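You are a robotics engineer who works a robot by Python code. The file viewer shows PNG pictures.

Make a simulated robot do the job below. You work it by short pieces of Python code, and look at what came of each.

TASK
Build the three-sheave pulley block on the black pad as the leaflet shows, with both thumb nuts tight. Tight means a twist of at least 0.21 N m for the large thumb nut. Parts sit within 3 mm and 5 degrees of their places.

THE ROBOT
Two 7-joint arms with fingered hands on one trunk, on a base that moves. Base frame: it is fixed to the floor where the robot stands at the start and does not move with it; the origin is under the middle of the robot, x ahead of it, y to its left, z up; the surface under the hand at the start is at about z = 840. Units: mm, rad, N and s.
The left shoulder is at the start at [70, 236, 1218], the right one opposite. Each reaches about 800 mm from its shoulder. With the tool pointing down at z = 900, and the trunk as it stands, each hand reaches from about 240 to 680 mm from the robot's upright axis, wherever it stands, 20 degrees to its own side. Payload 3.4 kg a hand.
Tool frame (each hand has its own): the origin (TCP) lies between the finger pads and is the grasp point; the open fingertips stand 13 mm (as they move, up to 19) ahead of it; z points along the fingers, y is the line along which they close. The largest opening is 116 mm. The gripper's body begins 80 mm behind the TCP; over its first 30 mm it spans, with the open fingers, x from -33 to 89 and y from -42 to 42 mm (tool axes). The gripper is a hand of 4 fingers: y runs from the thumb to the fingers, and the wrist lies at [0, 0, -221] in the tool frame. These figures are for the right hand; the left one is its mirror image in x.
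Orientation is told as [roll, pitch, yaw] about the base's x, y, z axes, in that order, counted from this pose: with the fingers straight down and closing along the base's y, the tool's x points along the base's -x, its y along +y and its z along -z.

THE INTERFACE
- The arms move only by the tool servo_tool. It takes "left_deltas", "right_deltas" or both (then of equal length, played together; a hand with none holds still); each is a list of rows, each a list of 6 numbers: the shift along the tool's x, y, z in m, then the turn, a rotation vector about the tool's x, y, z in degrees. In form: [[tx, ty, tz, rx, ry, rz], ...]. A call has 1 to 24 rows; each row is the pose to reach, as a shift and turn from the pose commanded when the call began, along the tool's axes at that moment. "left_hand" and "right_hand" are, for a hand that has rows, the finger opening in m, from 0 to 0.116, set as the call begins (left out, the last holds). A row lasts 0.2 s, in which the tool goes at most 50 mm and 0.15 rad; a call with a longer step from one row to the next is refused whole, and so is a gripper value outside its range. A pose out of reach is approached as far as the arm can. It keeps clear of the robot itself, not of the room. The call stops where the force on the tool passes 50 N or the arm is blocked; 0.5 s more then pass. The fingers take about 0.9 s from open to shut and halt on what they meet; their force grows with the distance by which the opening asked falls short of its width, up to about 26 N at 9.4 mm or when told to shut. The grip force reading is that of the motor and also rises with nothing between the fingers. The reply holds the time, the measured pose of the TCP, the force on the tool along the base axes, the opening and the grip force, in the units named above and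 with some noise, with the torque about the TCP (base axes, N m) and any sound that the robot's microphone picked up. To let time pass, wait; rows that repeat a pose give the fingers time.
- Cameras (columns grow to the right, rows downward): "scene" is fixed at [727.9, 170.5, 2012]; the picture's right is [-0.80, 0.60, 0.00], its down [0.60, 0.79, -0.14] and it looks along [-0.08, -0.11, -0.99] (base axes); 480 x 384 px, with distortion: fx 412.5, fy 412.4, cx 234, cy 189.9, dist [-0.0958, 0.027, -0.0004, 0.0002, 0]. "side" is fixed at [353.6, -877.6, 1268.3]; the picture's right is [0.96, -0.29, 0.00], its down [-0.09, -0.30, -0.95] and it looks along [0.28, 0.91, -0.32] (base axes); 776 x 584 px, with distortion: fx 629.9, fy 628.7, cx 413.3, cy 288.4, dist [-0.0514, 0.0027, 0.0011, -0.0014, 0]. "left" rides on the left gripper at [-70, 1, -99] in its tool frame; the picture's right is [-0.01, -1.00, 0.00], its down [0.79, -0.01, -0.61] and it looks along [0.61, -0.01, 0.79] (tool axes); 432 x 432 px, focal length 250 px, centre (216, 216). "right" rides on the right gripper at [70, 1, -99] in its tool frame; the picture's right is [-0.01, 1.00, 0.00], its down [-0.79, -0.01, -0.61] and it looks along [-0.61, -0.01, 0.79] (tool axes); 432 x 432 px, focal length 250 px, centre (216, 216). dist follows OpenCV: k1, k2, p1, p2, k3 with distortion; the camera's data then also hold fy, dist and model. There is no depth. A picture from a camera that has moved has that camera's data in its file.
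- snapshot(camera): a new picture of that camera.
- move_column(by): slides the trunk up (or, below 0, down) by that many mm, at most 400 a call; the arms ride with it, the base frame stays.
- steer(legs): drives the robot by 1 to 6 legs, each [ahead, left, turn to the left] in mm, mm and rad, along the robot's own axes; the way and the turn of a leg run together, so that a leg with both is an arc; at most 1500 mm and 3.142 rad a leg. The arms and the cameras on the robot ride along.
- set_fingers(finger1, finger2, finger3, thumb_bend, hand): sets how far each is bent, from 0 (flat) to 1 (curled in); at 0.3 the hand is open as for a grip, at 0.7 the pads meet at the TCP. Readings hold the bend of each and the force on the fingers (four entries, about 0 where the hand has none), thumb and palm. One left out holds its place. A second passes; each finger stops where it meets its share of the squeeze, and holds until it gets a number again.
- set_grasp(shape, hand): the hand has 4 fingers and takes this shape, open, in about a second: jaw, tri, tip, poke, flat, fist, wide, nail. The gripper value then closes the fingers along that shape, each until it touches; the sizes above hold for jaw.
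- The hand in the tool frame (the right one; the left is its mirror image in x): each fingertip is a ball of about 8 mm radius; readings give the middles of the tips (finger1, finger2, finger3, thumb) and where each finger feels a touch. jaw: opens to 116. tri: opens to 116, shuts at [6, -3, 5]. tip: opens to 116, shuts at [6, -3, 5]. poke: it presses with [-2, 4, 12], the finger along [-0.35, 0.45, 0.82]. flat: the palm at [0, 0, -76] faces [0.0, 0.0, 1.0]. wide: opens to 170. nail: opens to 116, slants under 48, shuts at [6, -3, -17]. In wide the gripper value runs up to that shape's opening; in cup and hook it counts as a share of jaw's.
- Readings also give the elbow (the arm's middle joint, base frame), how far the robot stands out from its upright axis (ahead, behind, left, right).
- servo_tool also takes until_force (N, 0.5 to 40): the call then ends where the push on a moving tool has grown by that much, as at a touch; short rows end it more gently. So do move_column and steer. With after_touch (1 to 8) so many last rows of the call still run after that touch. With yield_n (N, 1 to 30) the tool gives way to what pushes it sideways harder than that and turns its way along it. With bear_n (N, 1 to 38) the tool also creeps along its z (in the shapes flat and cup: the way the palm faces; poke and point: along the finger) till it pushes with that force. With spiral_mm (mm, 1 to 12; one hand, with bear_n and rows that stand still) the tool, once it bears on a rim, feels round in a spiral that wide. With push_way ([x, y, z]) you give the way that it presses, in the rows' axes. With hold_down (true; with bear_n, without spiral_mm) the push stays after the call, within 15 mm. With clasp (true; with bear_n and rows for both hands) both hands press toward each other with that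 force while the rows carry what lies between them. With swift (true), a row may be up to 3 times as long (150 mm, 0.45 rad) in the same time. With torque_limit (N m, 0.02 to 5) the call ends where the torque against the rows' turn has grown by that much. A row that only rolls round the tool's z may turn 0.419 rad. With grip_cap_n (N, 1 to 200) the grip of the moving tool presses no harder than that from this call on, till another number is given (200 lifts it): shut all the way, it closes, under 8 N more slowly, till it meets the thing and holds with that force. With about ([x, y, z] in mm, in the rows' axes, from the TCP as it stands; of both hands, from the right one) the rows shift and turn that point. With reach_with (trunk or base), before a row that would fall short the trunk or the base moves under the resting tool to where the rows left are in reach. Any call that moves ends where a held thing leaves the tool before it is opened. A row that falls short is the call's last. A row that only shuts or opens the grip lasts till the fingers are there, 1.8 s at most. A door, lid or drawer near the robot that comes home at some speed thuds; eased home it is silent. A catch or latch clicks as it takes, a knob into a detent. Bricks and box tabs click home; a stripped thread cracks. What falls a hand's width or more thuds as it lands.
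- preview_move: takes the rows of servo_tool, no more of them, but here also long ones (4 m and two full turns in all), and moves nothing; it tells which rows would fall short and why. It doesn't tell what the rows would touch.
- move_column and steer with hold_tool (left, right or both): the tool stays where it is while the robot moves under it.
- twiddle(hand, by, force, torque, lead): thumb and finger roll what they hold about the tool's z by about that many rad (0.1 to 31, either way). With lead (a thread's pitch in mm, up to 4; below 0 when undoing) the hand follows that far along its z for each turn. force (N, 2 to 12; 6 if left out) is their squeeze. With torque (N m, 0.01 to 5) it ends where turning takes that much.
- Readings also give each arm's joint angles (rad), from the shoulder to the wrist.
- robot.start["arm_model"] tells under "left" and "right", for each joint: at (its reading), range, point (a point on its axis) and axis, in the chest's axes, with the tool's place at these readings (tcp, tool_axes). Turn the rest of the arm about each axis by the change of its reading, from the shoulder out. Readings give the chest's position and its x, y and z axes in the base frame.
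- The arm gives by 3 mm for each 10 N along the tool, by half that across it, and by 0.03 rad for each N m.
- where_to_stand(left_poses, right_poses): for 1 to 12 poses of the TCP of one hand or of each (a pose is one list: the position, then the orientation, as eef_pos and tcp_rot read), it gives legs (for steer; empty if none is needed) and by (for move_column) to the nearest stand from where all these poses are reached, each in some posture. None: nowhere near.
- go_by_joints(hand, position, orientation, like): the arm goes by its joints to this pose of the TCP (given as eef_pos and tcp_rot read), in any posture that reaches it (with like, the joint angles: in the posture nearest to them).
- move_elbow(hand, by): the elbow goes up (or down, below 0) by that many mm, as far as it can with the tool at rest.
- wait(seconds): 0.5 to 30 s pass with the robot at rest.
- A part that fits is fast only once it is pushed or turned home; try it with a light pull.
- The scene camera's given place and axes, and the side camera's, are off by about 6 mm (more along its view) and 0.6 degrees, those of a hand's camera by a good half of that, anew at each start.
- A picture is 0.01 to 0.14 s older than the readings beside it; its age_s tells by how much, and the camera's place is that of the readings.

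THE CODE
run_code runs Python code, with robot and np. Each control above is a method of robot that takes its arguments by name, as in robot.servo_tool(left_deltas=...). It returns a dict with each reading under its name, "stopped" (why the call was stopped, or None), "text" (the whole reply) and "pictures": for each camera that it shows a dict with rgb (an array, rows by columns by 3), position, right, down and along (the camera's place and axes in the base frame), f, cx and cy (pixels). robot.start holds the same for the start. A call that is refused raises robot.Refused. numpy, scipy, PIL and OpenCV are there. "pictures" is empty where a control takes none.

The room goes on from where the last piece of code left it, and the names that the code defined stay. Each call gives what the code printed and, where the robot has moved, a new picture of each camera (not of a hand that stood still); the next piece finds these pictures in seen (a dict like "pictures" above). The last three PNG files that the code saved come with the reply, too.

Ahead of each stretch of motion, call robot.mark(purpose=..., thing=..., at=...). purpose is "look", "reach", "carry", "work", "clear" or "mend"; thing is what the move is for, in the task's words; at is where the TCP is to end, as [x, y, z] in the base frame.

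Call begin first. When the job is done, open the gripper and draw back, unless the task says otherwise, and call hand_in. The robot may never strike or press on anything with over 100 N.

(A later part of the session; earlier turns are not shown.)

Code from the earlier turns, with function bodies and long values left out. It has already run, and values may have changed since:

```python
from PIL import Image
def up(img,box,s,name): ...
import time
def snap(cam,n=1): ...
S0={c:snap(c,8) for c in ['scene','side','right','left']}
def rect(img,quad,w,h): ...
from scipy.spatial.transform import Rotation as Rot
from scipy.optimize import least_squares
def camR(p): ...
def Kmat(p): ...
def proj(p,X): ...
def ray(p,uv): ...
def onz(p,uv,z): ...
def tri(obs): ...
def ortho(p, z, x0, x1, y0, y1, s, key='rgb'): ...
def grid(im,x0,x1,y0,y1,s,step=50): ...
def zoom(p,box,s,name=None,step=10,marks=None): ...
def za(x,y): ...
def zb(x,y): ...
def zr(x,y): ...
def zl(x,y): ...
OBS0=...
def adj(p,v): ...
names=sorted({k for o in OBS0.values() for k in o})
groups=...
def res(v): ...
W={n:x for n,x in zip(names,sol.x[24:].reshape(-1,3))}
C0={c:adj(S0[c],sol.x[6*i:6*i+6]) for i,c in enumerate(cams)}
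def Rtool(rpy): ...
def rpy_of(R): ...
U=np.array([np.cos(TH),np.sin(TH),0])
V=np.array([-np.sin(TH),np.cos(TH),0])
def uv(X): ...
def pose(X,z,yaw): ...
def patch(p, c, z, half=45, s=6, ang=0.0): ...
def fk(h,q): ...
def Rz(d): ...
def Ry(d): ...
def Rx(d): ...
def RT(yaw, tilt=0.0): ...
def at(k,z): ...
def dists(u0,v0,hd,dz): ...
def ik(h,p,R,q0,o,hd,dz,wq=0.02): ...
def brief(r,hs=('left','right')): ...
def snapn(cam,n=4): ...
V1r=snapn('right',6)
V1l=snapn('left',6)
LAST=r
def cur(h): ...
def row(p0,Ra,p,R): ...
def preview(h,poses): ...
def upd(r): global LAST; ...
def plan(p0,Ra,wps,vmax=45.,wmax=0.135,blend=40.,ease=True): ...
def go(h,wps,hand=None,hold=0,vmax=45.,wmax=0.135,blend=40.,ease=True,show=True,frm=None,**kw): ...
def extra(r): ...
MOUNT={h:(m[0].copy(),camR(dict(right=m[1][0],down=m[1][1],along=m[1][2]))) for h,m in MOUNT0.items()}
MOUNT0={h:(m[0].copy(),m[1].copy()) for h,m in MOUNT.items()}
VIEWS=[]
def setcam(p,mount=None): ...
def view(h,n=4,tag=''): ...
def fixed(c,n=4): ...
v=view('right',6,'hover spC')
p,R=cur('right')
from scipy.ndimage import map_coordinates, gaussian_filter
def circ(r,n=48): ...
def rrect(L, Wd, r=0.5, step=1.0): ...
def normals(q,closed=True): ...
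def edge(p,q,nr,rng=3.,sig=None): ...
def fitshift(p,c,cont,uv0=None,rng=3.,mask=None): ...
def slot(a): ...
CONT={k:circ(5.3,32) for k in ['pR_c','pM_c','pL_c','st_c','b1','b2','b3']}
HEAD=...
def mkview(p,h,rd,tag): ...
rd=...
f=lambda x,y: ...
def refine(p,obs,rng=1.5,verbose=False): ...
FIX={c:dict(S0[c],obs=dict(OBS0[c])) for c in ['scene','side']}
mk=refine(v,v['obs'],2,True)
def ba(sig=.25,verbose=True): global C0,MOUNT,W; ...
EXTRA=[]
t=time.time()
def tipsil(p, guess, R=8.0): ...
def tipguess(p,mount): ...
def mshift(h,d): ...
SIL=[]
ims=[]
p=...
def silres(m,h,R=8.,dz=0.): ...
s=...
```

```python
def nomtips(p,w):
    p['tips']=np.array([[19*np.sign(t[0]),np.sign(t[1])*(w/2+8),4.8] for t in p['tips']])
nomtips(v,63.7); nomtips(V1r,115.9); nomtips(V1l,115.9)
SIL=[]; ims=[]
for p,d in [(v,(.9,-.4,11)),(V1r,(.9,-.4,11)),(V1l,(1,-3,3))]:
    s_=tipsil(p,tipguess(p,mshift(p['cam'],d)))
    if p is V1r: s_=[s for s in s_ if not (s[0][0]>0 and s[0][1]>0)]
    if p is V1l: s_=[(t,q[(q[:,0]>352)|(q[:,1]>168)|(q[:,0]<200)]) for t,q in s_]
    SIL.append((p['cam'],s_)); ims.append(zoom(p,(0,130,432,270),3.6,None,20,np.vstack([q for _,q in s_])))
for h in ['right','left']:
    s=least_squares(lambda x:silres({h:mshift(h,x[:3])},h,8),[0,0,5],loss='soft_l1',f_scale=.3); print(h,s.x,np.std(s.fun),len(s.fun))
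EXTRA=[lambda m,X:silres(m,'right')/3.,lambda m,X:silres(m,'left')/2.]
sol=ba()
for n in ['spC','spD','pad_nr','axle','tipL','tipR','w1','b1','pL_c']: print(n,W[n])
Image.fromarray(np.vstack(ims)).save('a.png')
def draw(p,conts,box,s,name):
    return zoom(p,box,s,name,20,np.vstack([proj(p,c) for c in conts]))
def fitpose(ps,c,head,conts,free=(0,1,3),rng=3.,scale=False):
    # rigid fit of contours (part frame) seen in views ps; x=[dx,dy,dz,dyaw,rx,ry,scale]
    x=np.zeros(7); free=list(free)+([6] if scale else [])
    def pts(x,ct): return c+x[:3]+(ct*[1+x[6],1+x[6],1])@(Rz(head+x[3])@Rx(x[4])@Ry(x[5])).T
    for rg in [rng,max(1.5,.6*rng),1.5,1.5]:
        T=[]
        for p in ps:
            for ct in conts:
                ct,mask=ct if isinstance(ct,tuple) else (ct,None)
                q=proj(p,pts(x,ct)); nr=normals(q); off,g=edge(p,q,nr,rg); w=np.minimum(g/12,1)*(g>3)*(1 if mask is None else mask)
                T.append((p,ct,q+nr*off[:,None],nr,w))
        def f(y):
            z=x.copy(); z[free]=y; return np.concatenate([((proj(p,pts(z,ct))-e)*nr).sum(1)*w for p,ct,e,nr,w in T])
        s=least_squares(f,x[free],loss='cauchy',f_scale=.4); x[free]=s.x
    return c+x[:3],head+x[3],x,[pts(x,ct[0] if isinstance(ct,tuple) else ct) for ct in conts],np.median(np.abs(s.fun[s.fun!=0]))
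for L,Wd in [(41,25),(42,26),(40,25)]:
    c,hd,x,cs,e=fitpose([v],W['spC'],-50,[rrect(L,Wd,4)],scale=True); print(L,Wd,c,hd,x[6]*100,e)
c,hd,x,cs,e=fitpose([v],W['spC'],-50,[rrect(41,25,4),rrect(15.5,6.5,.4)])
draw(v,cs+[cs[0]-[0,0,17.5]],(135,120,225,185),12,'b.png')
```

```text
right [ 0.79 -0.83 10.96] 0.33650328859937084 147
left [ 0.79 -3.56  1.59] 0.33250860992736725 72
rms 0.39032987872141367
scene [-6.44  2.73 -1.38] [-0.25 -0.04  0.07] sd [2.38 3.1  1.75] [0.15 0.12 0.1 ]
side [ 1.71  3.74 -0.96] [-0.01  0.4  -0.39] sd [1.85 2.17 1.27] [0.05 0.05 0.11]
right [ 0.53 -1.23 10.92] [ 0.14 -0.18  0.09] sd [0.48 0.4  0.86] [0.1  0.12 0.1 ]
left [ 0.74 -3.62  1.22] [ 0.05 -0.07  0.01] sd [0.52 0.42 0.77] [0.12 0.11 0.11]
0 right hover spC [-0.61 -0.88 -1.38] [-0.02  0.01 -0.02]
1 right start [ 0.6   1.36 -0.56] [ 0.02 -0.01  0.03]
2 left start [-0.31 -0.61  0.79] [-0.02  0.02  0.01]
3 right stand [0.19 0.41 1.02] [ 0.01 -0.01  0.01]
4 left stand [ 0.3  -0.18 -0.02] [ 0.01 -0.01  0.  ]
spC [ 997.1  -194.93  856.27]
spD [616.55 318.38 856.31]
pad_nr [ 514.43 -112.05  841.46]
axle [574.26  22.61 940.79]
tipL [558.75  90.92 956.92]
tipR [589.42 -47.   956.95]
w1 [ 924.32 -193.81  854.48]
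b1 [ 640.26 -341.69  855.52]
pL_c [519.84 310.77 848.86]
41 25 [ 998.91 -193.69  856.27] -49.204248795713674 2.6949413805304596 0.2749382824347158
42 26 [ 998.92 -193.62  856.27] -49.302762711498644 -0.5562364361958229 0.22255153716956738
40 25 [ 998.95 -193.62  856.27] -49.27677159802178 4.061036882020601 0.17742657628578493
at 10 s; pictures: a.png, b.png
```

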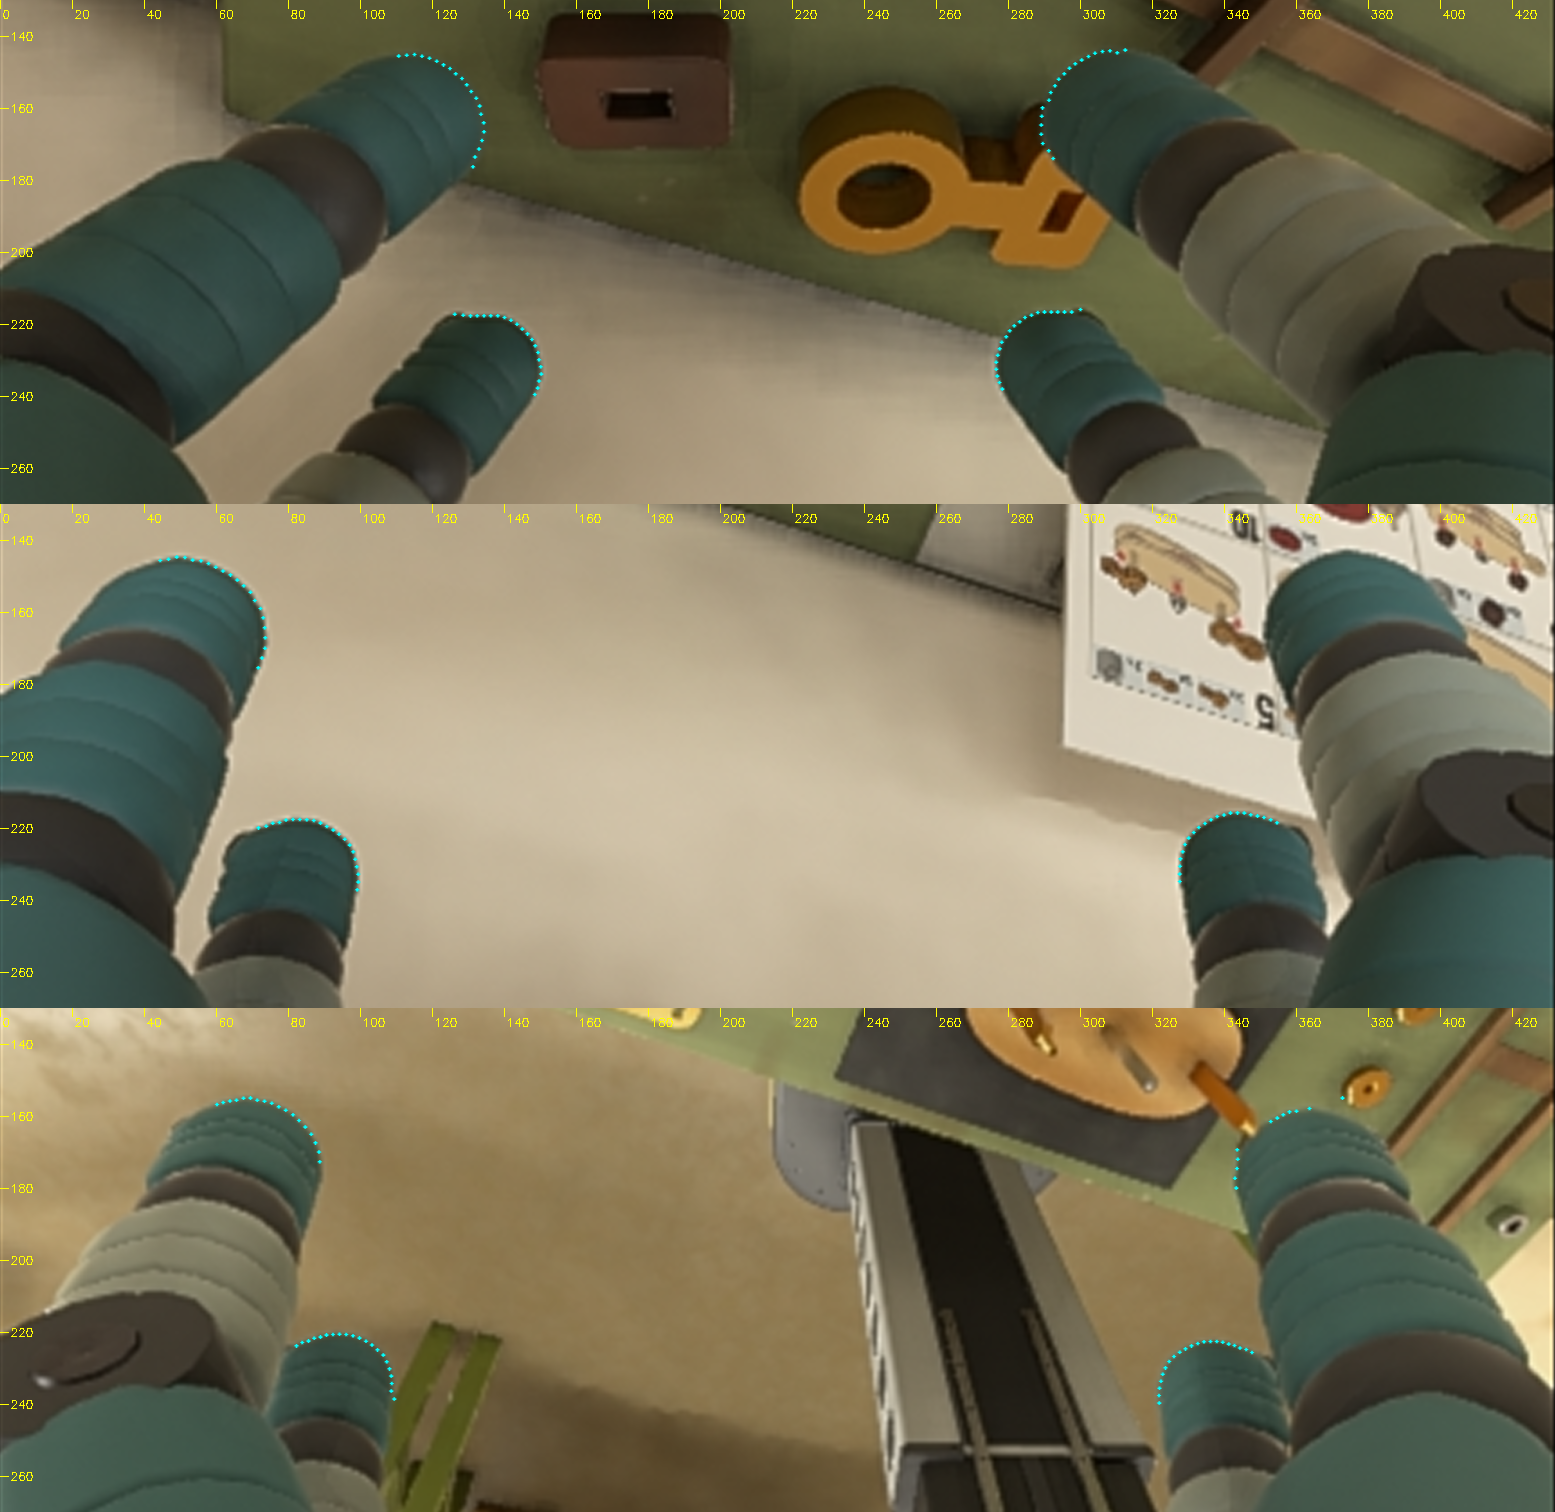

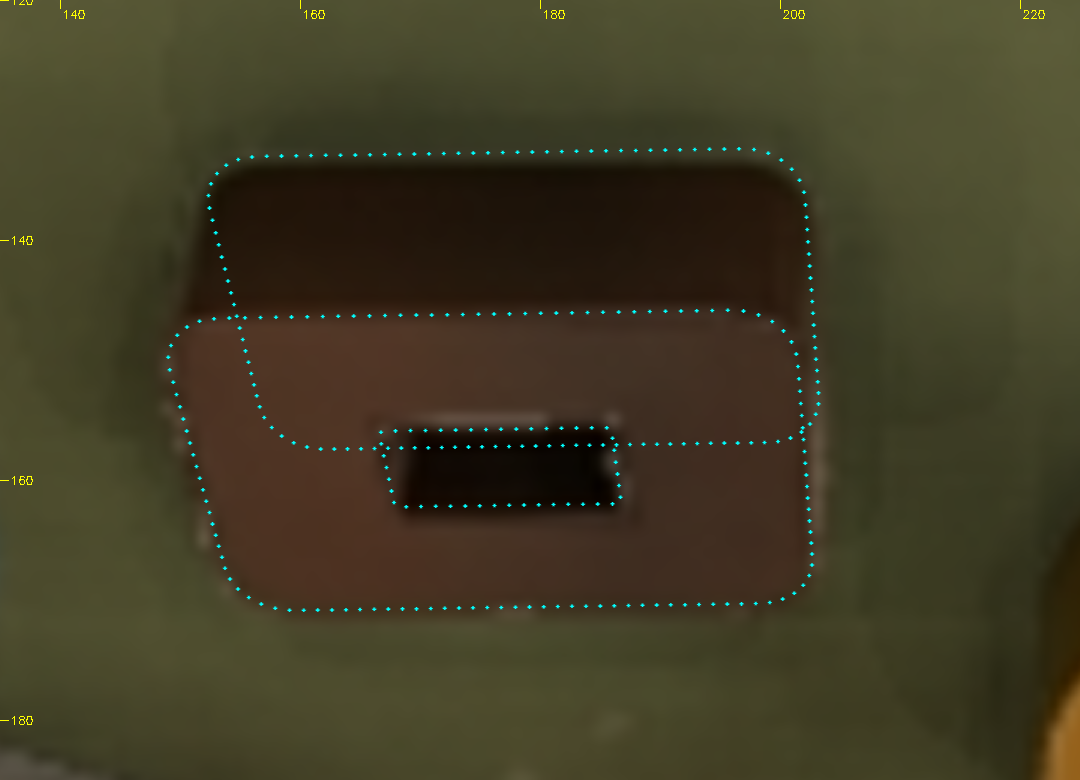

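```python
def handsdf(h,X,w,w2=None):
    # X: points in the tool frame; w: opening of the camera-side pair, w2: of the other pair
    X=np.array(X,float); 
    if h=='left': X=X*[-1,1,1]
    def seg(a,b,r0,r1):
        a=np.array(a,float);b=np.array(b,float); t=np.clip((X-a)@(b-a)/((b-a)@(b-a)),0,1); return np.linalg.norm(X-a-t[:,None]*(b-a),axis=1)-(r0+(r1-r0)*t)
    def box(lo,hi,r=0):
        c=(np.array(lo)+hi)/2; e=(np.array(hi)-lo)/2-r; q=np.abs(X-c)-e; return np.linalg.norm(np.maximum(q,0),axis=1)+np.minimum(q.max(1),0)-r
    D={}
    for sx,ww in [(1,w),(-1,w if w2 is None else w2)]:
        b=np.array([27,-78.]); t=np.array([ww/2+8,5.]); d=t-b; L=np.linalg.norm(d); k=(b+t)/2+np.array([d[1],-d[0]])/L*np.sqrt(max(47.8**2-L*L/4,0))
        for sy in [1,-1]:
            P=lambda a:(19*sx,sy*a[0],a[1])
            D[f'prox{sx:+d}{sy:+d}']=seg(P(b),P(k),11,10); D[f'dist{sx:+d}{sy:+d}']=seg(P(k),P(t),10,8)
    D['body']=box([-33,-42,-138],[33,42,-80],8); D['wrist']=seg((0,0,-150),(0,0,-200),33,33); D['joint']=np.linalg.norm(X-[0,0,-221],axis=1)-52
    D['camarm']=box([30,-7,-140],[85,7,-110]); D['cam']=np.linalg.norm(X-[80,0,-116],axis=1)-18; D['blk']=box([-52,-12,-127],[-33,12,-94])
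    return D
def fromuv(u,v,z): return np.array(u)[...,None]*U+np.array(v)[...,None]*V+np.array(z)[...,None]*np.array([0,0,1.])
def extr(cont,c,head,z0,z1,fill=True):
    ct=cont@Rz(head).T; out=[ct+[c[0],c[1],z] for z in np.linspace(z0,z1,max(2,int((z1-z0)/2)+1))]
    if fill: out+=[ct*s+[c[0],c[1],z1] for s in np.arange(.1,1,.15)]
    return np.vstack(out)
def plate_outline(a=95.,b=48.,n=2.6,N=200):
    t=np.arange(N)*2*np.pi/N; return np.c_[b*np.sign(np.cos(t))*np.abs(np.cos(t))**(2/n),a*np.sign(np.sin(t))*np.abs(np.sin(t))**(2/n),np.zeros(N)]
ZT=840.
print('rear edge',uv(onz(v,(62.5,163),ZT)),uv(onz(v,(200,201),ZT)),uv(onz(v,(368,249.5),ZT)))
for nm,ob in [('shelf',[(C0['scene'],(62.5,117)),(C0['side'],(713,277))]),('leaf tr',[(C0['scene'],(149,289)),(C0['side'],(551.7,172.8)),(V1r,(295.4,197.3))]),('leaf br',[(C0['scene'],zb(78,822)),(C0['side'],(482.5,324.5)),(V1r,(299.7,42.7))])]:
    X,e=tri(ob); print(nm,uv(X),e)
def obstacles():
    O={}
    g=np.mgrid[-560:330:4,840:1300:4].reshape(2,-1); O['wall']=fromuv(np.full(g.shape[1],972.),g[0],g[1])
    g=np.mgrid[0:1.001:.01,-115:308:4].reshape(2,-1); O['leaflet']=fromuv(774+152*g[0],g[1],842+262*g[0])
    g=np.mgrid[0:1.001:.02,-115:308:6].reshape(2,-1); O['leafback']=fromuv(972-46*g[0],g[1],842+262*g[0])
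    g=np.mgrid[750:975:4,1035:1072:4].reshape(2,-1); O['shelf']=fromuv(g[0],np.full(g.shape[1],-550.),g[1])
    g=np.mgrid[500:975:6,840:1000:6].reshape(2,-1); O['cabinet']=fromuv(g[0],np.full(g.shape[1],345.),g[1])
    for k in ['spA','spB','spC','spD','E_s','e_s']:
        if k not in GONE: O[k]=extr(rrect(42,26,4,2),W[k],HEAD[k],ZT,ZT+16.5)
    for k,r in [('E_r',21),('e_r',13),('shR',40),('shM',40),('shL',40),('b1',10),('b2',10),('b3',10),('n1',14),('n2',14),('w1',11.5),('w2',11.5)]:
        if k not in GONE: O[k]=extr(circ(r,int(r*3)),W[k],0,ZT+(10 if k[0]=='w' else 0),W[k][2])
    for k in ['pR','pM','pL']:
        if k not in GONE: O[k]=extr(plate_outline(),W[k+'_c'],HEAD[k+'_l'],W[k+'_c'][2]-9,W[k+'_c'][2])
    for k in ['w1','w2']: O['bar'+k]=extr(rrect(36,6),W[k],14.8,ZT,850.5)
    for k in ['tipL','tipR']: O[k]=np.vstack([extr(rrect(14,5),W[k],12.8,850,938),extr(circ(2.5,8),W[k],0,938,W[k][2])])
    O['axle']=extr(circ(5,16),W['axle'],0,850,W['axle'][2])
    return O
GONE=set()
def clear(h,p,R,w,w2=None,skip=(),n=5,O=None):
    O=O or obstacles(); out=[]
    for k,X in O.items():
        if k in skip: continue
        X=(X-p)@R; X=X[np.linalg.norm(X-[0,0,-120],axis=1)<220]
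        if len(X)==0: continue
        D=handsdf(h,X,w,w2); j=min(D,key=lambda j:D[j].min()); out.append((round(float(D[j].min()),1),k,j))
    return sorted(out)[:n]
def tcp_for(P,R,off): return np.array(P)-R@np.array(off,float)
cC=np.array([998.2,-194.2,851.])
for t in [20,25,30]:
    R=RT(40.7,t); print(t,clear('right',tcp_for(cC,R,[19,0,5]),R,50))
    R=RT(102.8,t); print('  place',clear('right',tcp_for(at('tipL',862),R,[19,0,5]),R,42,38))
```

```text
rear edge [ 977.17 -532.09  840.  ] [ 973.91 -399.48  840.  ] [ 971.83 -144.13  840.  ]
shelf [ 753.65 -550.37 1054.19] [array([-1.02, -0.11]), array([-2.21,  0.63])]
leaf tr [ 925.69 -112.45 1103.6 ] [array([-0.6 , -0.02]), array([-0.78,  0.24]), array([0.03, 0.3 ])]
leaf br [ 775.74 -114.64  845.94] [array([-0.57,  0.03]), array([-1.1 ,  0.03]), array([-0.14,  0.34])]
20 [(0.9, 'E_r', 'dist-1+1'), (2.2, 'wall', 'dist-1-1'), (3.9, 'spC', 'dist+1+1'), (27.8, 'barw1', 'dist+1+1'), (29.0, 'shelf', 'joint')]
  place [(-5.0, 'tipL', 'body'), (9.6, 'axle', 'cam'), (22.2, 'tipR', 'cam'), (53.1, 'pM', 'dist+1-1'), (88.6, 'pL', 'dist-1-1')]
25 [(3.5, 'E_r', 'dist-1+1'), (3.5, 'wall', 'dist-1-1'), (3.9, 'spC', 'dist+1+1'), (20.8, 'shelf', 'joint'), (26.4, 'barw1', 'dist+1+1')]
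  place [(-2.1, 'tipL', 'body'), (11.7, 'axle', 'body'), (14.4, 'tipR', 'cam'), (52.7, 'pM', 'dist+1-1'), (90.7, 'pL', 'dist-1-1')]
30 [(3.9, 'spC', 'dist+1+1'), (4.9, 'wall', 'dist-1-1'), (6.2, 'E_r', 'dist-1+1'), (12.8, 'shelf', 'joint'), (24.7, 'barw1', 'dist+1+1')]
  place [(1.7, 'tipL', 'body'), (3.0, 'axle', 'body'), (7.5, 'tipR', 'cam'), (52.1, 'pM', 'dist+1-1'), (93.0, 'pL', 'dist-1-1')]
at 10 s; pictures: none, as the robot has not moved
```

```python
DIFF={'right':[],'left':[]}
def fuse(p):
    h=p['cam']; t0,M0=MOUNT0[h]; gp,gR=p['given']
    if 'tp0' not in p: p['tp0'],p['tR0']=p['tp'].copy(),p['tR'].copy()
    R2=gR.T@M0; R=Rot.from_matrix([p['tR0'],R2]).mean().as_matrix()
    p['tR']=R; p['tp']=(p['tp0']+gp-R@t0)/2; p['d']=gp-R@t0-p['tp0']; return setcam(p)
FUSED={}
def view(h,n=4,tag=''):
    p=snapn(h,n); p['given']=(p['position'].copy(),camR(p)); p['tp'],p['tR']=cur(h); p['tag']=tag; p['obs']={}; p['id']=len(VIEWS)
    p['tips']=np.array(LAST[h+'_fingertips']); p['sp']=.7
    fuse(p); VIEWS.append(p); print('view',p['id'],tag,'tcp',p['tp'],'d',p['d']); return p
for p in VIEWS: fuse(p); p['sp']=.7
sol=ba()
v0=VIEWS[0]
Rg=RT(40.7,25); pg=tcp_for(cC,Rg,[19,0,5])
pre=pg+np.array([-8,-4,27.])
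print(clear('right',pre,Rg,51))
r=go('right',[(pre,Rg)],hand=51,hold=2,frm=(v0['tp'],v0['tR']))
v=view('right',4,'pre spC')
SP=[rrect(42,26,4)]
c,hd,x,cs,e=fitpose([v],W['spC'],-49.3,SP); print(c,hd,e)
draw(v,cs+[cs[0]-[0,0,16.5]],(100,60,340,260),5,'a.png')
```

```text
rms 0.3796726918428386
scene [-5.68  2.68 -0.98] [-0.24 -0.01  0.08] sd [2.28 3.01 1.43] [0.15 0.12 0.09]
side [ 1.84  2.92 -1.27] [-0.01  0.4  -0.38] sd [1.68 1.67 1.19] [0.05 0.05 0.1 ]
right [ 0.47 -1.24 10.96] [ 0.14 -0.2   0.1 ] sd [0.48 0.39 0.82] [0.09 0.11 0.1 ]
left [ 0.73 -3.56  1.14] [ 0.03 -0.08  0.02] sd [0.52 0.41 0.73] [0.11 0.11 0.1 ]
0 right hover spC [-0.31 -0.47 -0.42] [-0.02  0.01 -0.01]
1 right start [ 0.03  0.68 -0.18] [0.03 0.02 0.01]
2 left start [ 0.   -0.39  0.36] [-0.02  0.    0.02]
3 right stand [0.36 0.3  0.19] [ 0.02 -0.04  0.01]
4 left stand [-0.01 -0.1   0.04] [ 0.    0.01 -0.01]
[(11.9, 'wall', 'dist-1-1'), (15.8, 'spC', 'dist+1-1'), (21.7, 'shelf', 'joint'), (23.4, 'E_r', 'dist+1+1'), (33.0, 'barw1', 'dist+1+1')]
t 11.0 stopped: None
  right [1003.9, -189.6, 890.1] [  0.11 -24.81  40.62] F [-0.1, -0.3, 0.7] w 50.0 g 0.0 q [1.14, 1.164, -1.766, 1.442, -1.852, 0.543, 1.901]
  err [ 2.25 -1.25 -0.46] [-0.05  0.21 -0.03]
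view 5 pre spC tcp [1003.52 -189.32  889.54] d [-0.77  0.56 -1.11]
[ 997.95 -194.32  855.74] -49.73423339879614 0.3211537257530153
at 11 s; pictures: scene, right, side, a.png
```

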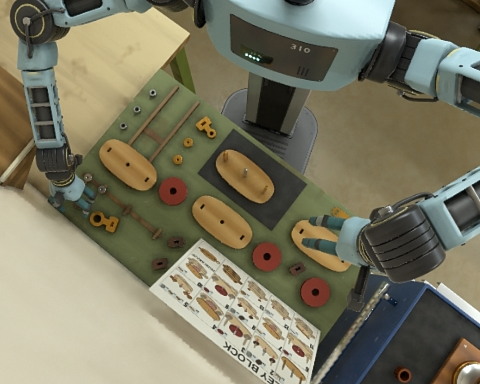

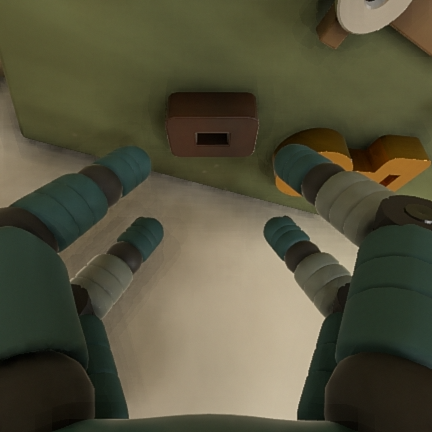

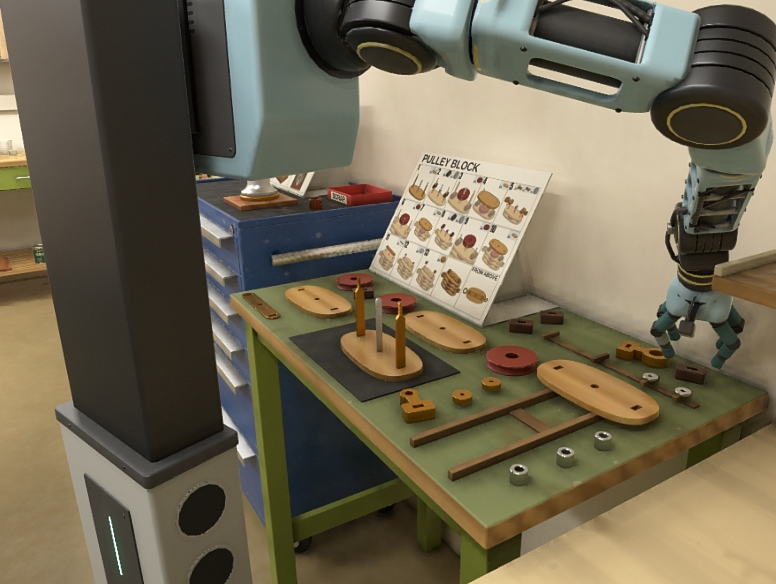

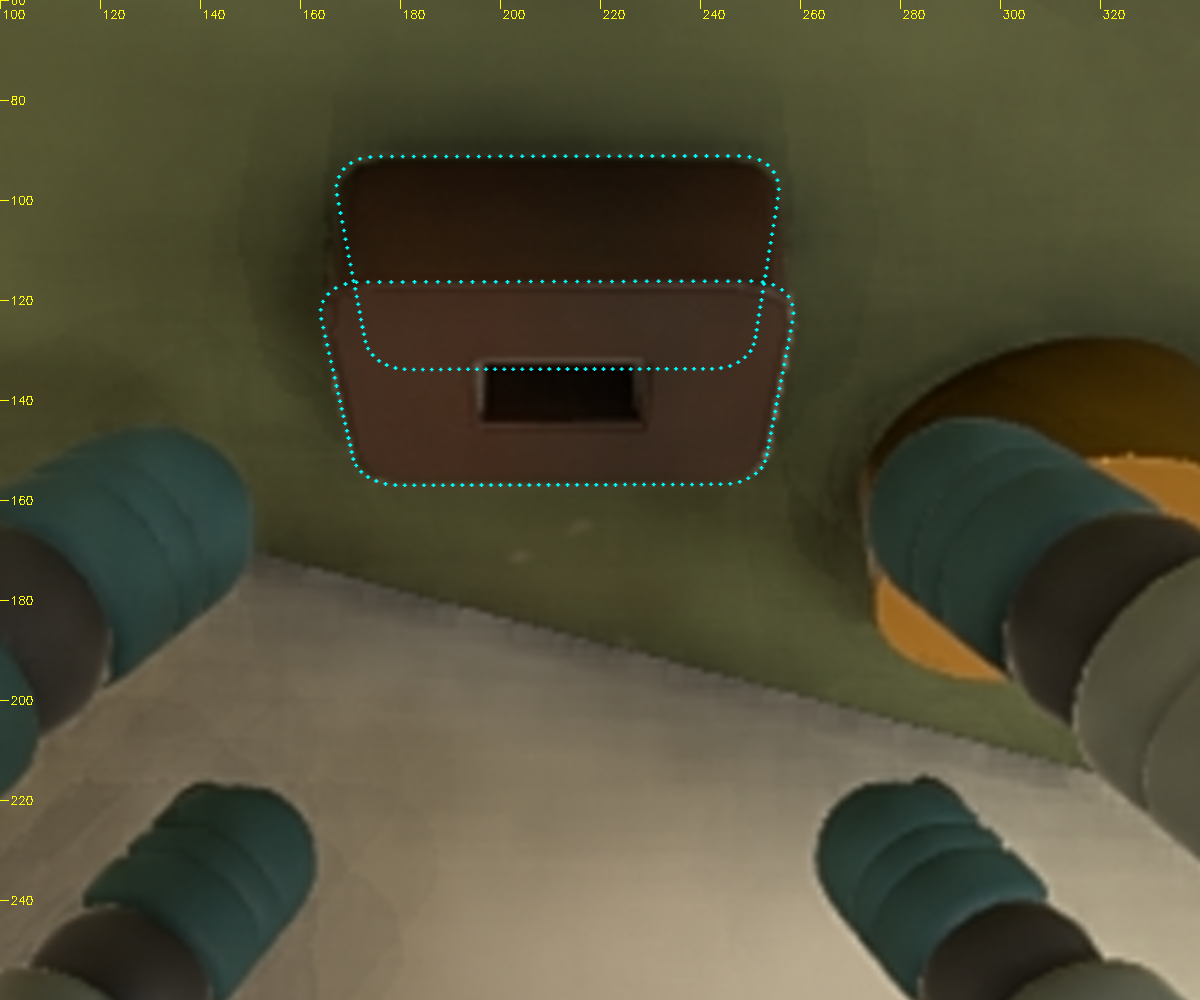

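```python
def frm(v): return (v['tp'],v['tR'])
def grip(h,w,rows=1,**kw):
    r=upd(robot.servo_tool(**{h+'_deltas':[[0,0,0,0,0,0]]*rows,h+'_hand':w/1000},**kw)); brief(r,[h]); print('  tips',r[h+'_fingertips'],'ff',r[h+'_finger forces']); extra(r); return r
cC=np.array([c[0],c[1],850.5]); Rg=RT(hd+90,25); pg=tcp_for(cC,Rg,[19,0,5])
r=go('right',[(pg,Rg)],frm=frm(v),vmax=10,until_force=5); extra(r)
if not r['stopped']:
    r=grip('right',33,grip_cap_n=14); print(r['text'])
v=view('right',4,'grip spC')
zoom(v,(100,80,340,280),5,'a.png',20)
```

```text
t 12.8 stopped: None
  right [1007.2, -184.2, 863.3] [ -0.06 -25.21  40.45] F [0.3, -0.8, 0.7] w 50.5 g 0.0 q [1.141, 1.089, -1.841, 1.346, -1.827, 0.466, 1.908]
  err [-2.28  0.36  0.24] [ 0.1  -0.19  0.16]
  > right joints allow a turn about the tool's z of: [1.047, -4.887]
t 14.3 stopped: None
  right [1007.3, -184.4, 863.2] [ -0.11 -25.27  40.34] F [-0.4, 0.6, 0.1] w 33.4 g 3.9 q [1.141, 1.089, -1.841, 1.346, -1.826, 0.466, 1.906]
  tips [[19.6, 26.8, 4.0], [-18.7, 12.0, 1.0], [-19.5, -11.2, 1.0], [19.6, -26.0, 4.0]] ff [6.7, 0.0, 0.0, 0.0, 6.7, 0.0]
  > right joints allow a turn about the tool's z of: [1.047, -4.887]
clock: 14.3
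left_eef_pos: [568.0, 278.1, 1339.3]
left_tcp_rot: [0.0, 0.003, 0.583]
left_ft_force: [-0.5, -0.3, -0.3]
left_mean force: [-0.01, 0.18, 0.01]
left_ft_torque: [0.01, -0.02, -0.02]
left_width: 115.9
left_grip_force: 0.1
left_shape: jaw
left_bend: [0.3, 0.3, 0.3, 0.3]
left_finger forces: [0.0, 0.1, 0.0, 0.0, 0.1, 0.0]
left_fingertips: [[-18.6, 65.5, 5.8], [18.6, 65.7, 5.1], [18.5, -65.9, 4.8], [-20.0, -66.1, 4.7]]
left_joint angles: [-0.464, 2.396, 0.904, 1.717, -0.819, 1.67, -0.831]
left_elbow: [265.9, 304.4, 1511.8]
right_eef_pos: [1007.3, -184.4, 863.2]
right_tcp_rot: [-0.002, -0.441, 0.704]
right_ft_force: [-0.4, 0.6, 0.1]
right_mean force: [-0.11, 0.06, -0.18]
right_ft_torque: [0.03, 0.01, -0.01]
right_width: 33.4
right_grip_force: 3.9
right_shape: tip
right_bend: [0.57, 0.69, 0.68, 0.57]
right_finger forces: [6.7, 0.0, 0.0, 0.0, 6.7, 0.0]
right_fingertips: [[19.6, 26.8, 4.0], [-18.7, 12.0, 1.0], [-19.5, -11.2, 1.0], [19.6, -26.0, 4.0]]
right_touch: [[18.5, 21.2, 3.8], -, -, [18.9, -20.7, 4.4]]
right_joint angles: [1.141, 1.089, -1.841, 1.346, -1.826, 0.466, 1.906]
right_elbow: [760.3, -411.6, 1256.6]
right joints allow a turn about the tool's z of: [1.047, -4.887]
trunk travel left (down, up): [-833.0, 107.0]
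robot x, y, heading: [337.5, -136.6, 0.59]
stands out: [564.0, 263.0, 481.0, 531.0]
chest position: [339.9, -133.0, 1326.9]
chest axes: [[0.8352, 0.55, -0.0024], [-0.55, 0.8352, 0.0006], [0.0024, 0.0008, 1.0]]
view 6 grip spC tcp [1007.7  -184.55  863.02] d [ 0.79 -0.31 -0.36]
at 14 s; pictures: scene, right, side, a.png
```

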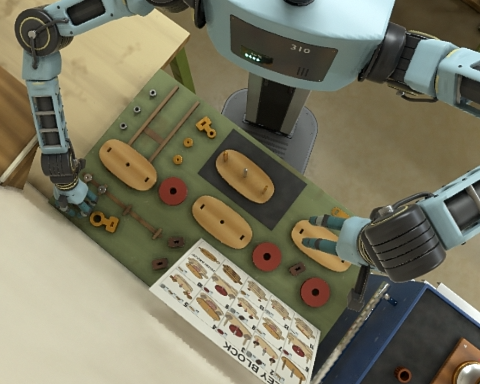

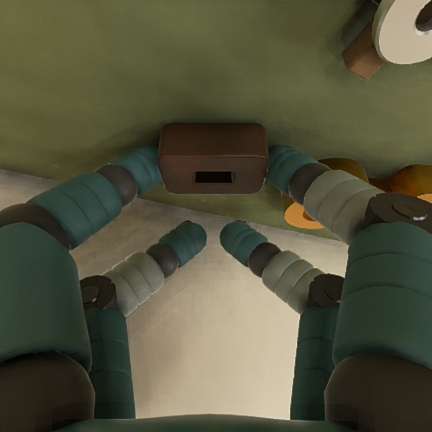

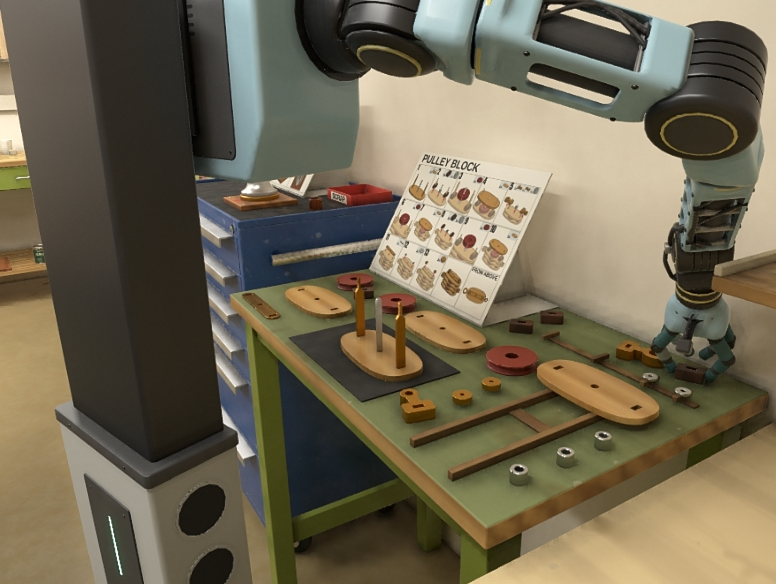

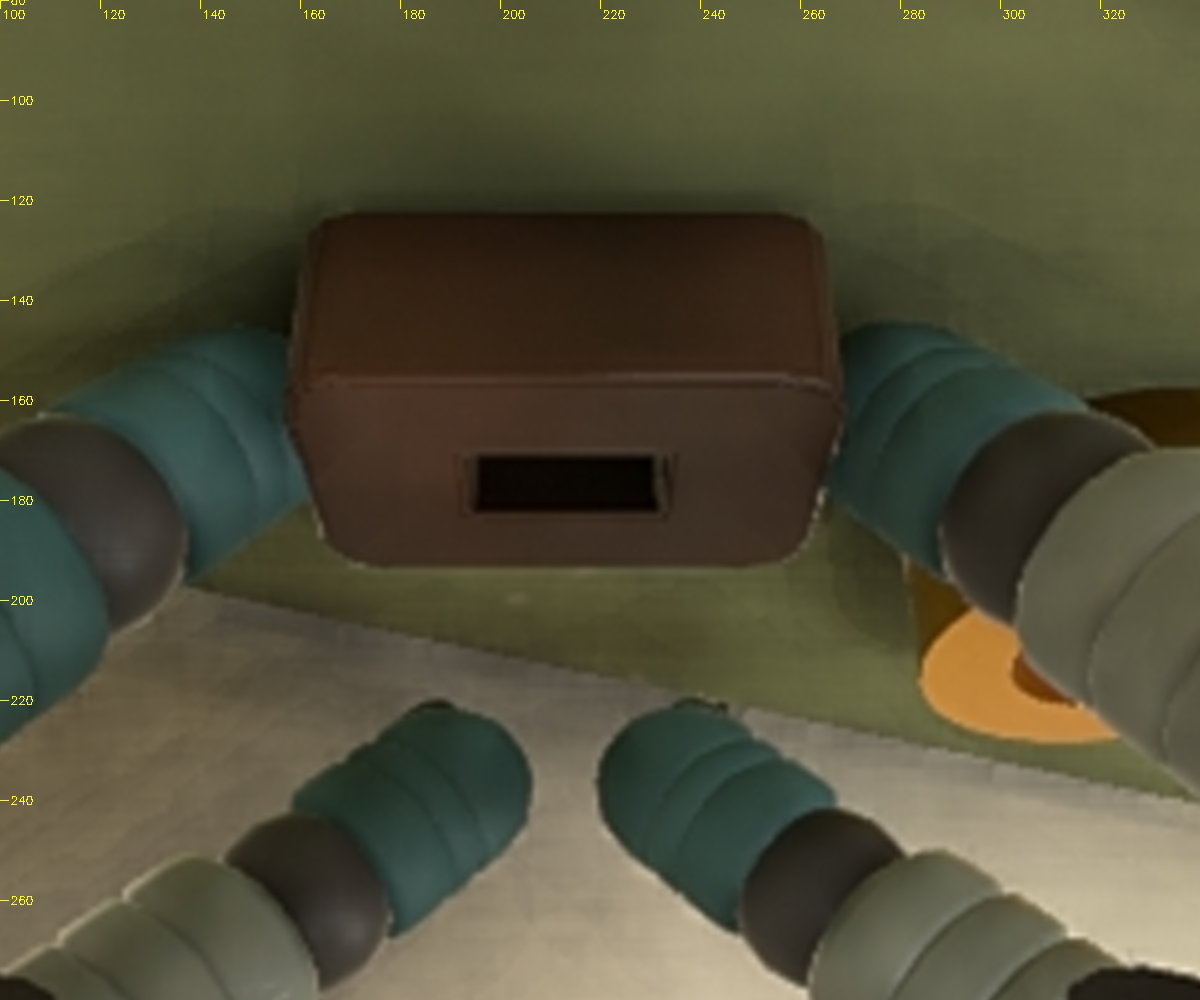

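```python
def fit6(p,c,R,model,free=(0,1,2,3),rng=3.,prior=None,occl=None):
    # model(camera position in the part frame)-> list of (points, tangents, weight); x=[dx,dy,dz,yaw,rx,ry] (shift in world, turn about part axes)
    ps=p if isinstance(p,list) else [p]; x=np.zeros(6); free=list(free)
    def pose(x): return c+x[:3],R@Rz(x[3])@Rx(x[4])@Ry(x[5])
    for rg in [rng,max(1.5,.6*rng),1.5,1.3]:
        T=[]; cc,RR=pose(x)
        for p in ps:
            P,Tn,w0=model(RR.T@(p['position']-cc)); X=cc+P@RR.T
            q=proj(p,X); t=proj(p,X+.1*Tn@RR.T)-q; t/=np.linalg.norm(t,axis=1)[:,None]+1e-9; nr=np.c_[t[:,1],-t[:,0]]
            off,g=edge(p,q,nr,rg); w=np.minimum(g/12,1)*(g>2.5)*w0
            if occl is not None: w=w*occl(p,X,q)
            k=w>0; T.append((p,P[k],(q+nr*off[:,None])[k],nr[k],w[k]))
        def f(y):
            z=x.copy(); z[free]=y; cc,RR=pose(z)
            o=[((proj(p,cc+P@RR.T)-e)*nr).sum(1)*w for p,P,e,nr,w in T]
            return np.concatenate(o+([(z/np.array(prior))[free]] if prior is not None else []))
        s=least_squares(f,x[free],loss='cauchy',f_scale=.5); x[free]=s.x
    cc,RR=pose(x)
    return dict(c=cc,R=RR,x=x,e=float(np.median(np.abs(s.fun))),n=len(s.fun),pts=[proj(p,cc+P@RR.T) for p,P,_,_,_ in T],head=np.degrees(np.arctan2(RR[1,0],RR[0,0])))
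def tang(ct): 
    t=np.roll(ct,-1,0)-np.roll(ct,1,0); return t/np.linalg.norm(t,axis=1)[:,None]
def prism(outer,h,holes=(),ch=0.5,hz=-0.4):
    # origin at the middle of the top face
    To=tang(outer); N=np.c_[To[:,1],-To[:,0],np.zeros(len(To))]
    def m(cam):
        face=((cam-outer)*N).sum(1)/np.linalg.norm((cam-outer)[:,:2],axis=1)
        P=[(outer-N*ch*.5+[0,0,-ch*.5]),(outer-N*ch*.5+[0,0,-h+ch*.5])[face>.15]]; T=[To,To[face>.15]]; Wt=[np.where(face>0,.5,1.),np.ones((face>.15).sum())]
        for hl in holes: P.append(hl+[0,0,hz]); T.append(tang(hl)); Wt.append(np.ones(len(hl)))
        return np.vstack(P),np.vstack(T),np.concatenate(Wt)
    return m
def fingers_occl(p,X,q):
    # 1 where the line of sight is not cut by a finger
    tips=p['tips']; h=p['cam']; sx=1 if h=='right' else -1
    w1=np.mean([abs(t[1]) for t in tips if t[0]*sx>0])*2-16; w2=np.mean([abs(t[1]) for t in tips if t[0]*sx<0])*2-16
    cam=(p['position']-p['tp'])@p['tR']; Xt=(X-p['tp'])@p['tR']; d=np.full(len(X),99.)
    for s in np.linspace(.35,.97,22):
        D=handsdf(h,cam+(Xt-cam)*s,w1,w2); d=np.minimum(d,np.min([D[k] for k in D if k[:4] in('prox','dist')],0))
    return (d>0.3)*1.
for L,Wd,H in [(42,26,16),(41,25,16),(42,26,17),(41,26,16),(40,25,16),(42,25,16)]:
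    MSP=prism(rrect(L,Wd,4),H,[rrect(14.8,6.6,.3,.7)],.8,-.6)
    a=fit6(v,np.array([cC[0],cC[1],855.7]),Rz(hd),MSP); b=fit6(VIEWS[5],np.array([cC[0],cC[1],855.7]),Rz(hd),MSP); d=fit6(VIEWS[0],np.array([cC[0],cC[1],855.7]),Rz(hd),MSP)
    print(L,Wd,H,a['c'],round(a['head'],2),round(a['e'],2),b['c'],round(b['e'],2),d['c'],round(d['e'],2))
```

```text
42 26 16 [ 994.73 -194.4   858.18] -49.73 0.32 [ 997.2  -194.94  857.01] 0.14 [ 995.45 -196.17  860.02] 0.21
41 25 16 [ 993.19 -195.69  859.75] -49.83 0.28 [ 994.32 -197.93  861.13] 0.26 [ 992.25 -197.92  864.41] 0.22
42 26 17 [ 996.19 -193.61  857.15] -50.12 0.18 [ 997.29 -194.9   856.91] 0.17 [ 997.23 -195.17  857.76] 0.21
41 26 16 [ 994.58 -194.95  858.55] -50.08 0.25 [ 995.75 -196.16  858.81] 0.25 [ 994.62 -196.53  861.09] 0.15
40 25 16 [ 993.06 -196.16  860.08] -50.07 0.22 [ 993.98 -197.62  861.22] 0.21 [ 991.44 -198.25  865.47] 0.15
42 25 16 [ 992.41 -195.45  860.12] -50.07 0.22 [ 996.69 -195.29  857.76] 0.45 [ 990.47 -197.38  865.71] 0.16
at 14 s; pictures: none, as the robot has not moved
```

```python
MSP=prism(rrect(42,26,4),17,[rrect(14.8,6.6,.3,.7)],.8,-.6)
a=fit6(v,np.array([996.2,-193.6,857.1]),Rz(-50.1),MSP,occl=fingers_occl); print(a['c'],a['head'],a['e'])
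def inhand(v,a): return (v['tR'].T@(a['c']-v['tp']),v['tR'].T@a['R'])
def tool_for(ih,c,R): Rt=R@ih[1].T; return np.array(c,float)-Rt@ih[0],Rt
def part_at(v,ih): return v['tp']+v['tR']@ih[0],v['tR']@ih[1]
IH=inhand(v,a); print(IH[0])
GONE.add('spC')
BH=np.degrees(np.arctan2(*(W['tipL']-W['tipR'])[1::-1]))-90; print('block heading',BH,W['tipL'],W['tipR'],W['axle'])
ph,Rh=tool_for(IH,at('tipL',957+12+17),Rz(BH))
p0,R0_=frm(v)
wps=[(p0+np.array([-12,-4,45.]),R0_),(np.array([800,-70,1010.]),RT(75,25)),(ph+np.array([25,-10,12.]),Rh),(ph,Rh)]
O=obstacles()
for p,R in plan(p0,R0_,wps): print(p,clear('right',p,R,38,8,n=2,O=O))
print(preview('right',wps+[tool_for(IH,at('tipL',870),Rz(BH))]))
```

```text
[ 996.19 -193.61  857.15] -50.11941711464718 0.17732128442769907
[15.74  0.54 -0.93]
block heading 12.523958494891858 [558.83  90.89 956.46] [589.51 -47.24 956.49] [574.38  22.47 940.27]
[1001.   -186.73  887.96] [(21.3, 'wall', 'dist-1-1'), (23.0, 'E_r', 'dist+1+1')]
[ 978.16 -177.92  917.15] [(39.1, 'wall', 'prox-1-1'), (43.1, 'shelf', 'joint')]
[ 944.38 -157.46  934.76] [(63.0, 'w1', 'dist+1-1'), (63.0, 'wall', 'prox-1-1')]
[ 910.59 -137.    952.37] [(76.5, 'pR', 'dist+1+1'), (79.7, 'w1', 'dist+1-1')]
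[ 876.81 -116.53  969.97] [(90.5, 'pR', 'dist+1+1'), (107.9, 'shelf', 'cam')]
[843.03 -96.07 987.58] [(130.8, 'shelf', 'cam'), (137.7, 'wall', 'prox-1-1')]
[ 809.16  -74.96 1003.05] []
[ 774.93  -51.02 1009.1 ] []
[ 740.43  -25.03 1008.33] [(111.3, 'tipR', 'dist+1+1')]
[ 705.93    1.02 1007.37] [(87.9, 'tipR', 'dist+1+1')]
[ 671.42   27.07 1006.4 ] [(75.7, 'tipR', 'dist+1+1'), (77.2, 'axle', 'dist+1+1')]
[ 636.92   53.12 1005.44] [(54.8, 'axle', 'dist+1+1'), (74.5, 'tipL', 'dist+1+1')]
[ 602.41   79.17 1004.47] [(41.4, 'tipL', 'dist+1+1'), (52.9, 'axle', 'dist+1+1')]
[567.08 100.87 997.15] [(24.1, 'tipL', 'dist+1+1'), (66.7, 'axle', 'dist+1+1')]
[556.07 105.28 991.87] [(25.1, 'tipL', 'dist+1+1'), (71.8, 'axle', 'dist+1+1')]
every row is in reach
right fingertips at the last pose, as now bent (base frame): [[534.0, 85.0, 864.0], [541.0, 120.0, 883.0], [566.0, 126.0, 883.0], [586.0, 96.0, 864.0]]
at 14 s; pictures: scene, side
```

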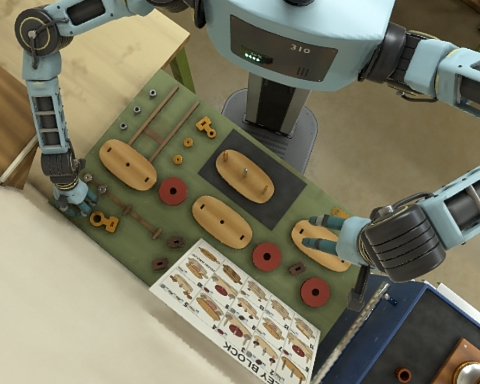

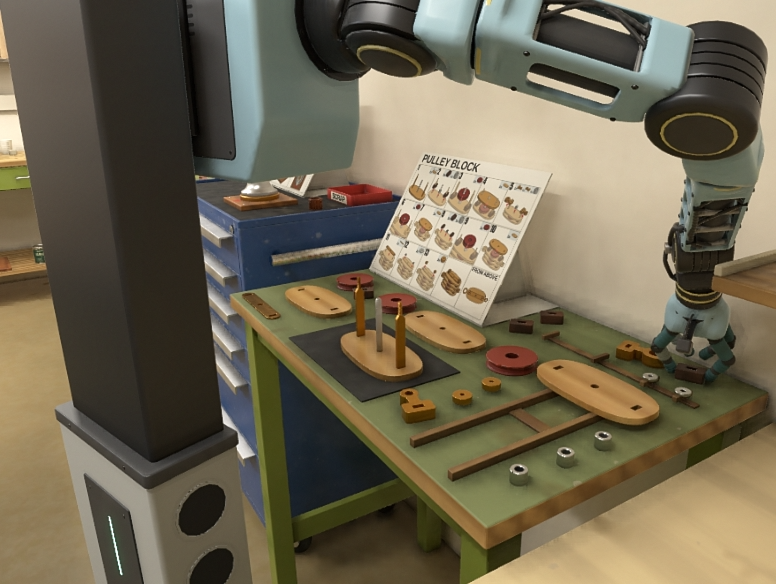

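```python
def mark(purpose,thing,p): robot.mark(purpose=purpose,thing=thing,at=[float(x) for x in p])
mark('carry','spacer block',tool_for(IH,at('tipL',870),Rz(BH))[0])
r=go('right',wps,frm=frm(v),hold=2); extra(r)
v=view('right',6,'hover tipL'); s=fixed('side')
c,R=part_at(v,IH)
a=fit6(v,c,R,MSP,free=range(6),occl=fingers_occl); print(a['c'],a['x'],a['e'])
zoom(v,(60,0,372,240),5,'a.png',20,np.vstack([a['pts'][0],proj(v,[W[k] for k in names if W[k][2]>800])]))
zoom(s,(320,220,450,395),7,'b.png')
```

```text
t 19.2 stopped: None
  right [553.9, 107.9, 991.3] [ -0.23 -25.27 102.85] F [-0.4, 0.2, 0.2] w 34.3 g 5.1 q [1.26, 0.356, -1.78, 2.098, -2.26, 1.093, 2.238]
  err [-2.17  2.62 -0.57] [ 0.04 -0.07 -0.16]
  > right joints allow a turn about the tool's z of: [1.571, -4.363]
view 7 hover tipL tcp [554.69 107.99 991.26] d [ 1.58  0.19 -0.08]
[557.1   93.55 985.23] [-0.31 -0.06 -0.14  0.03 -0.41 -0.57] 0.1854887221944082
at 19 s; pictures: scene, right, side, a.png, b.png
```

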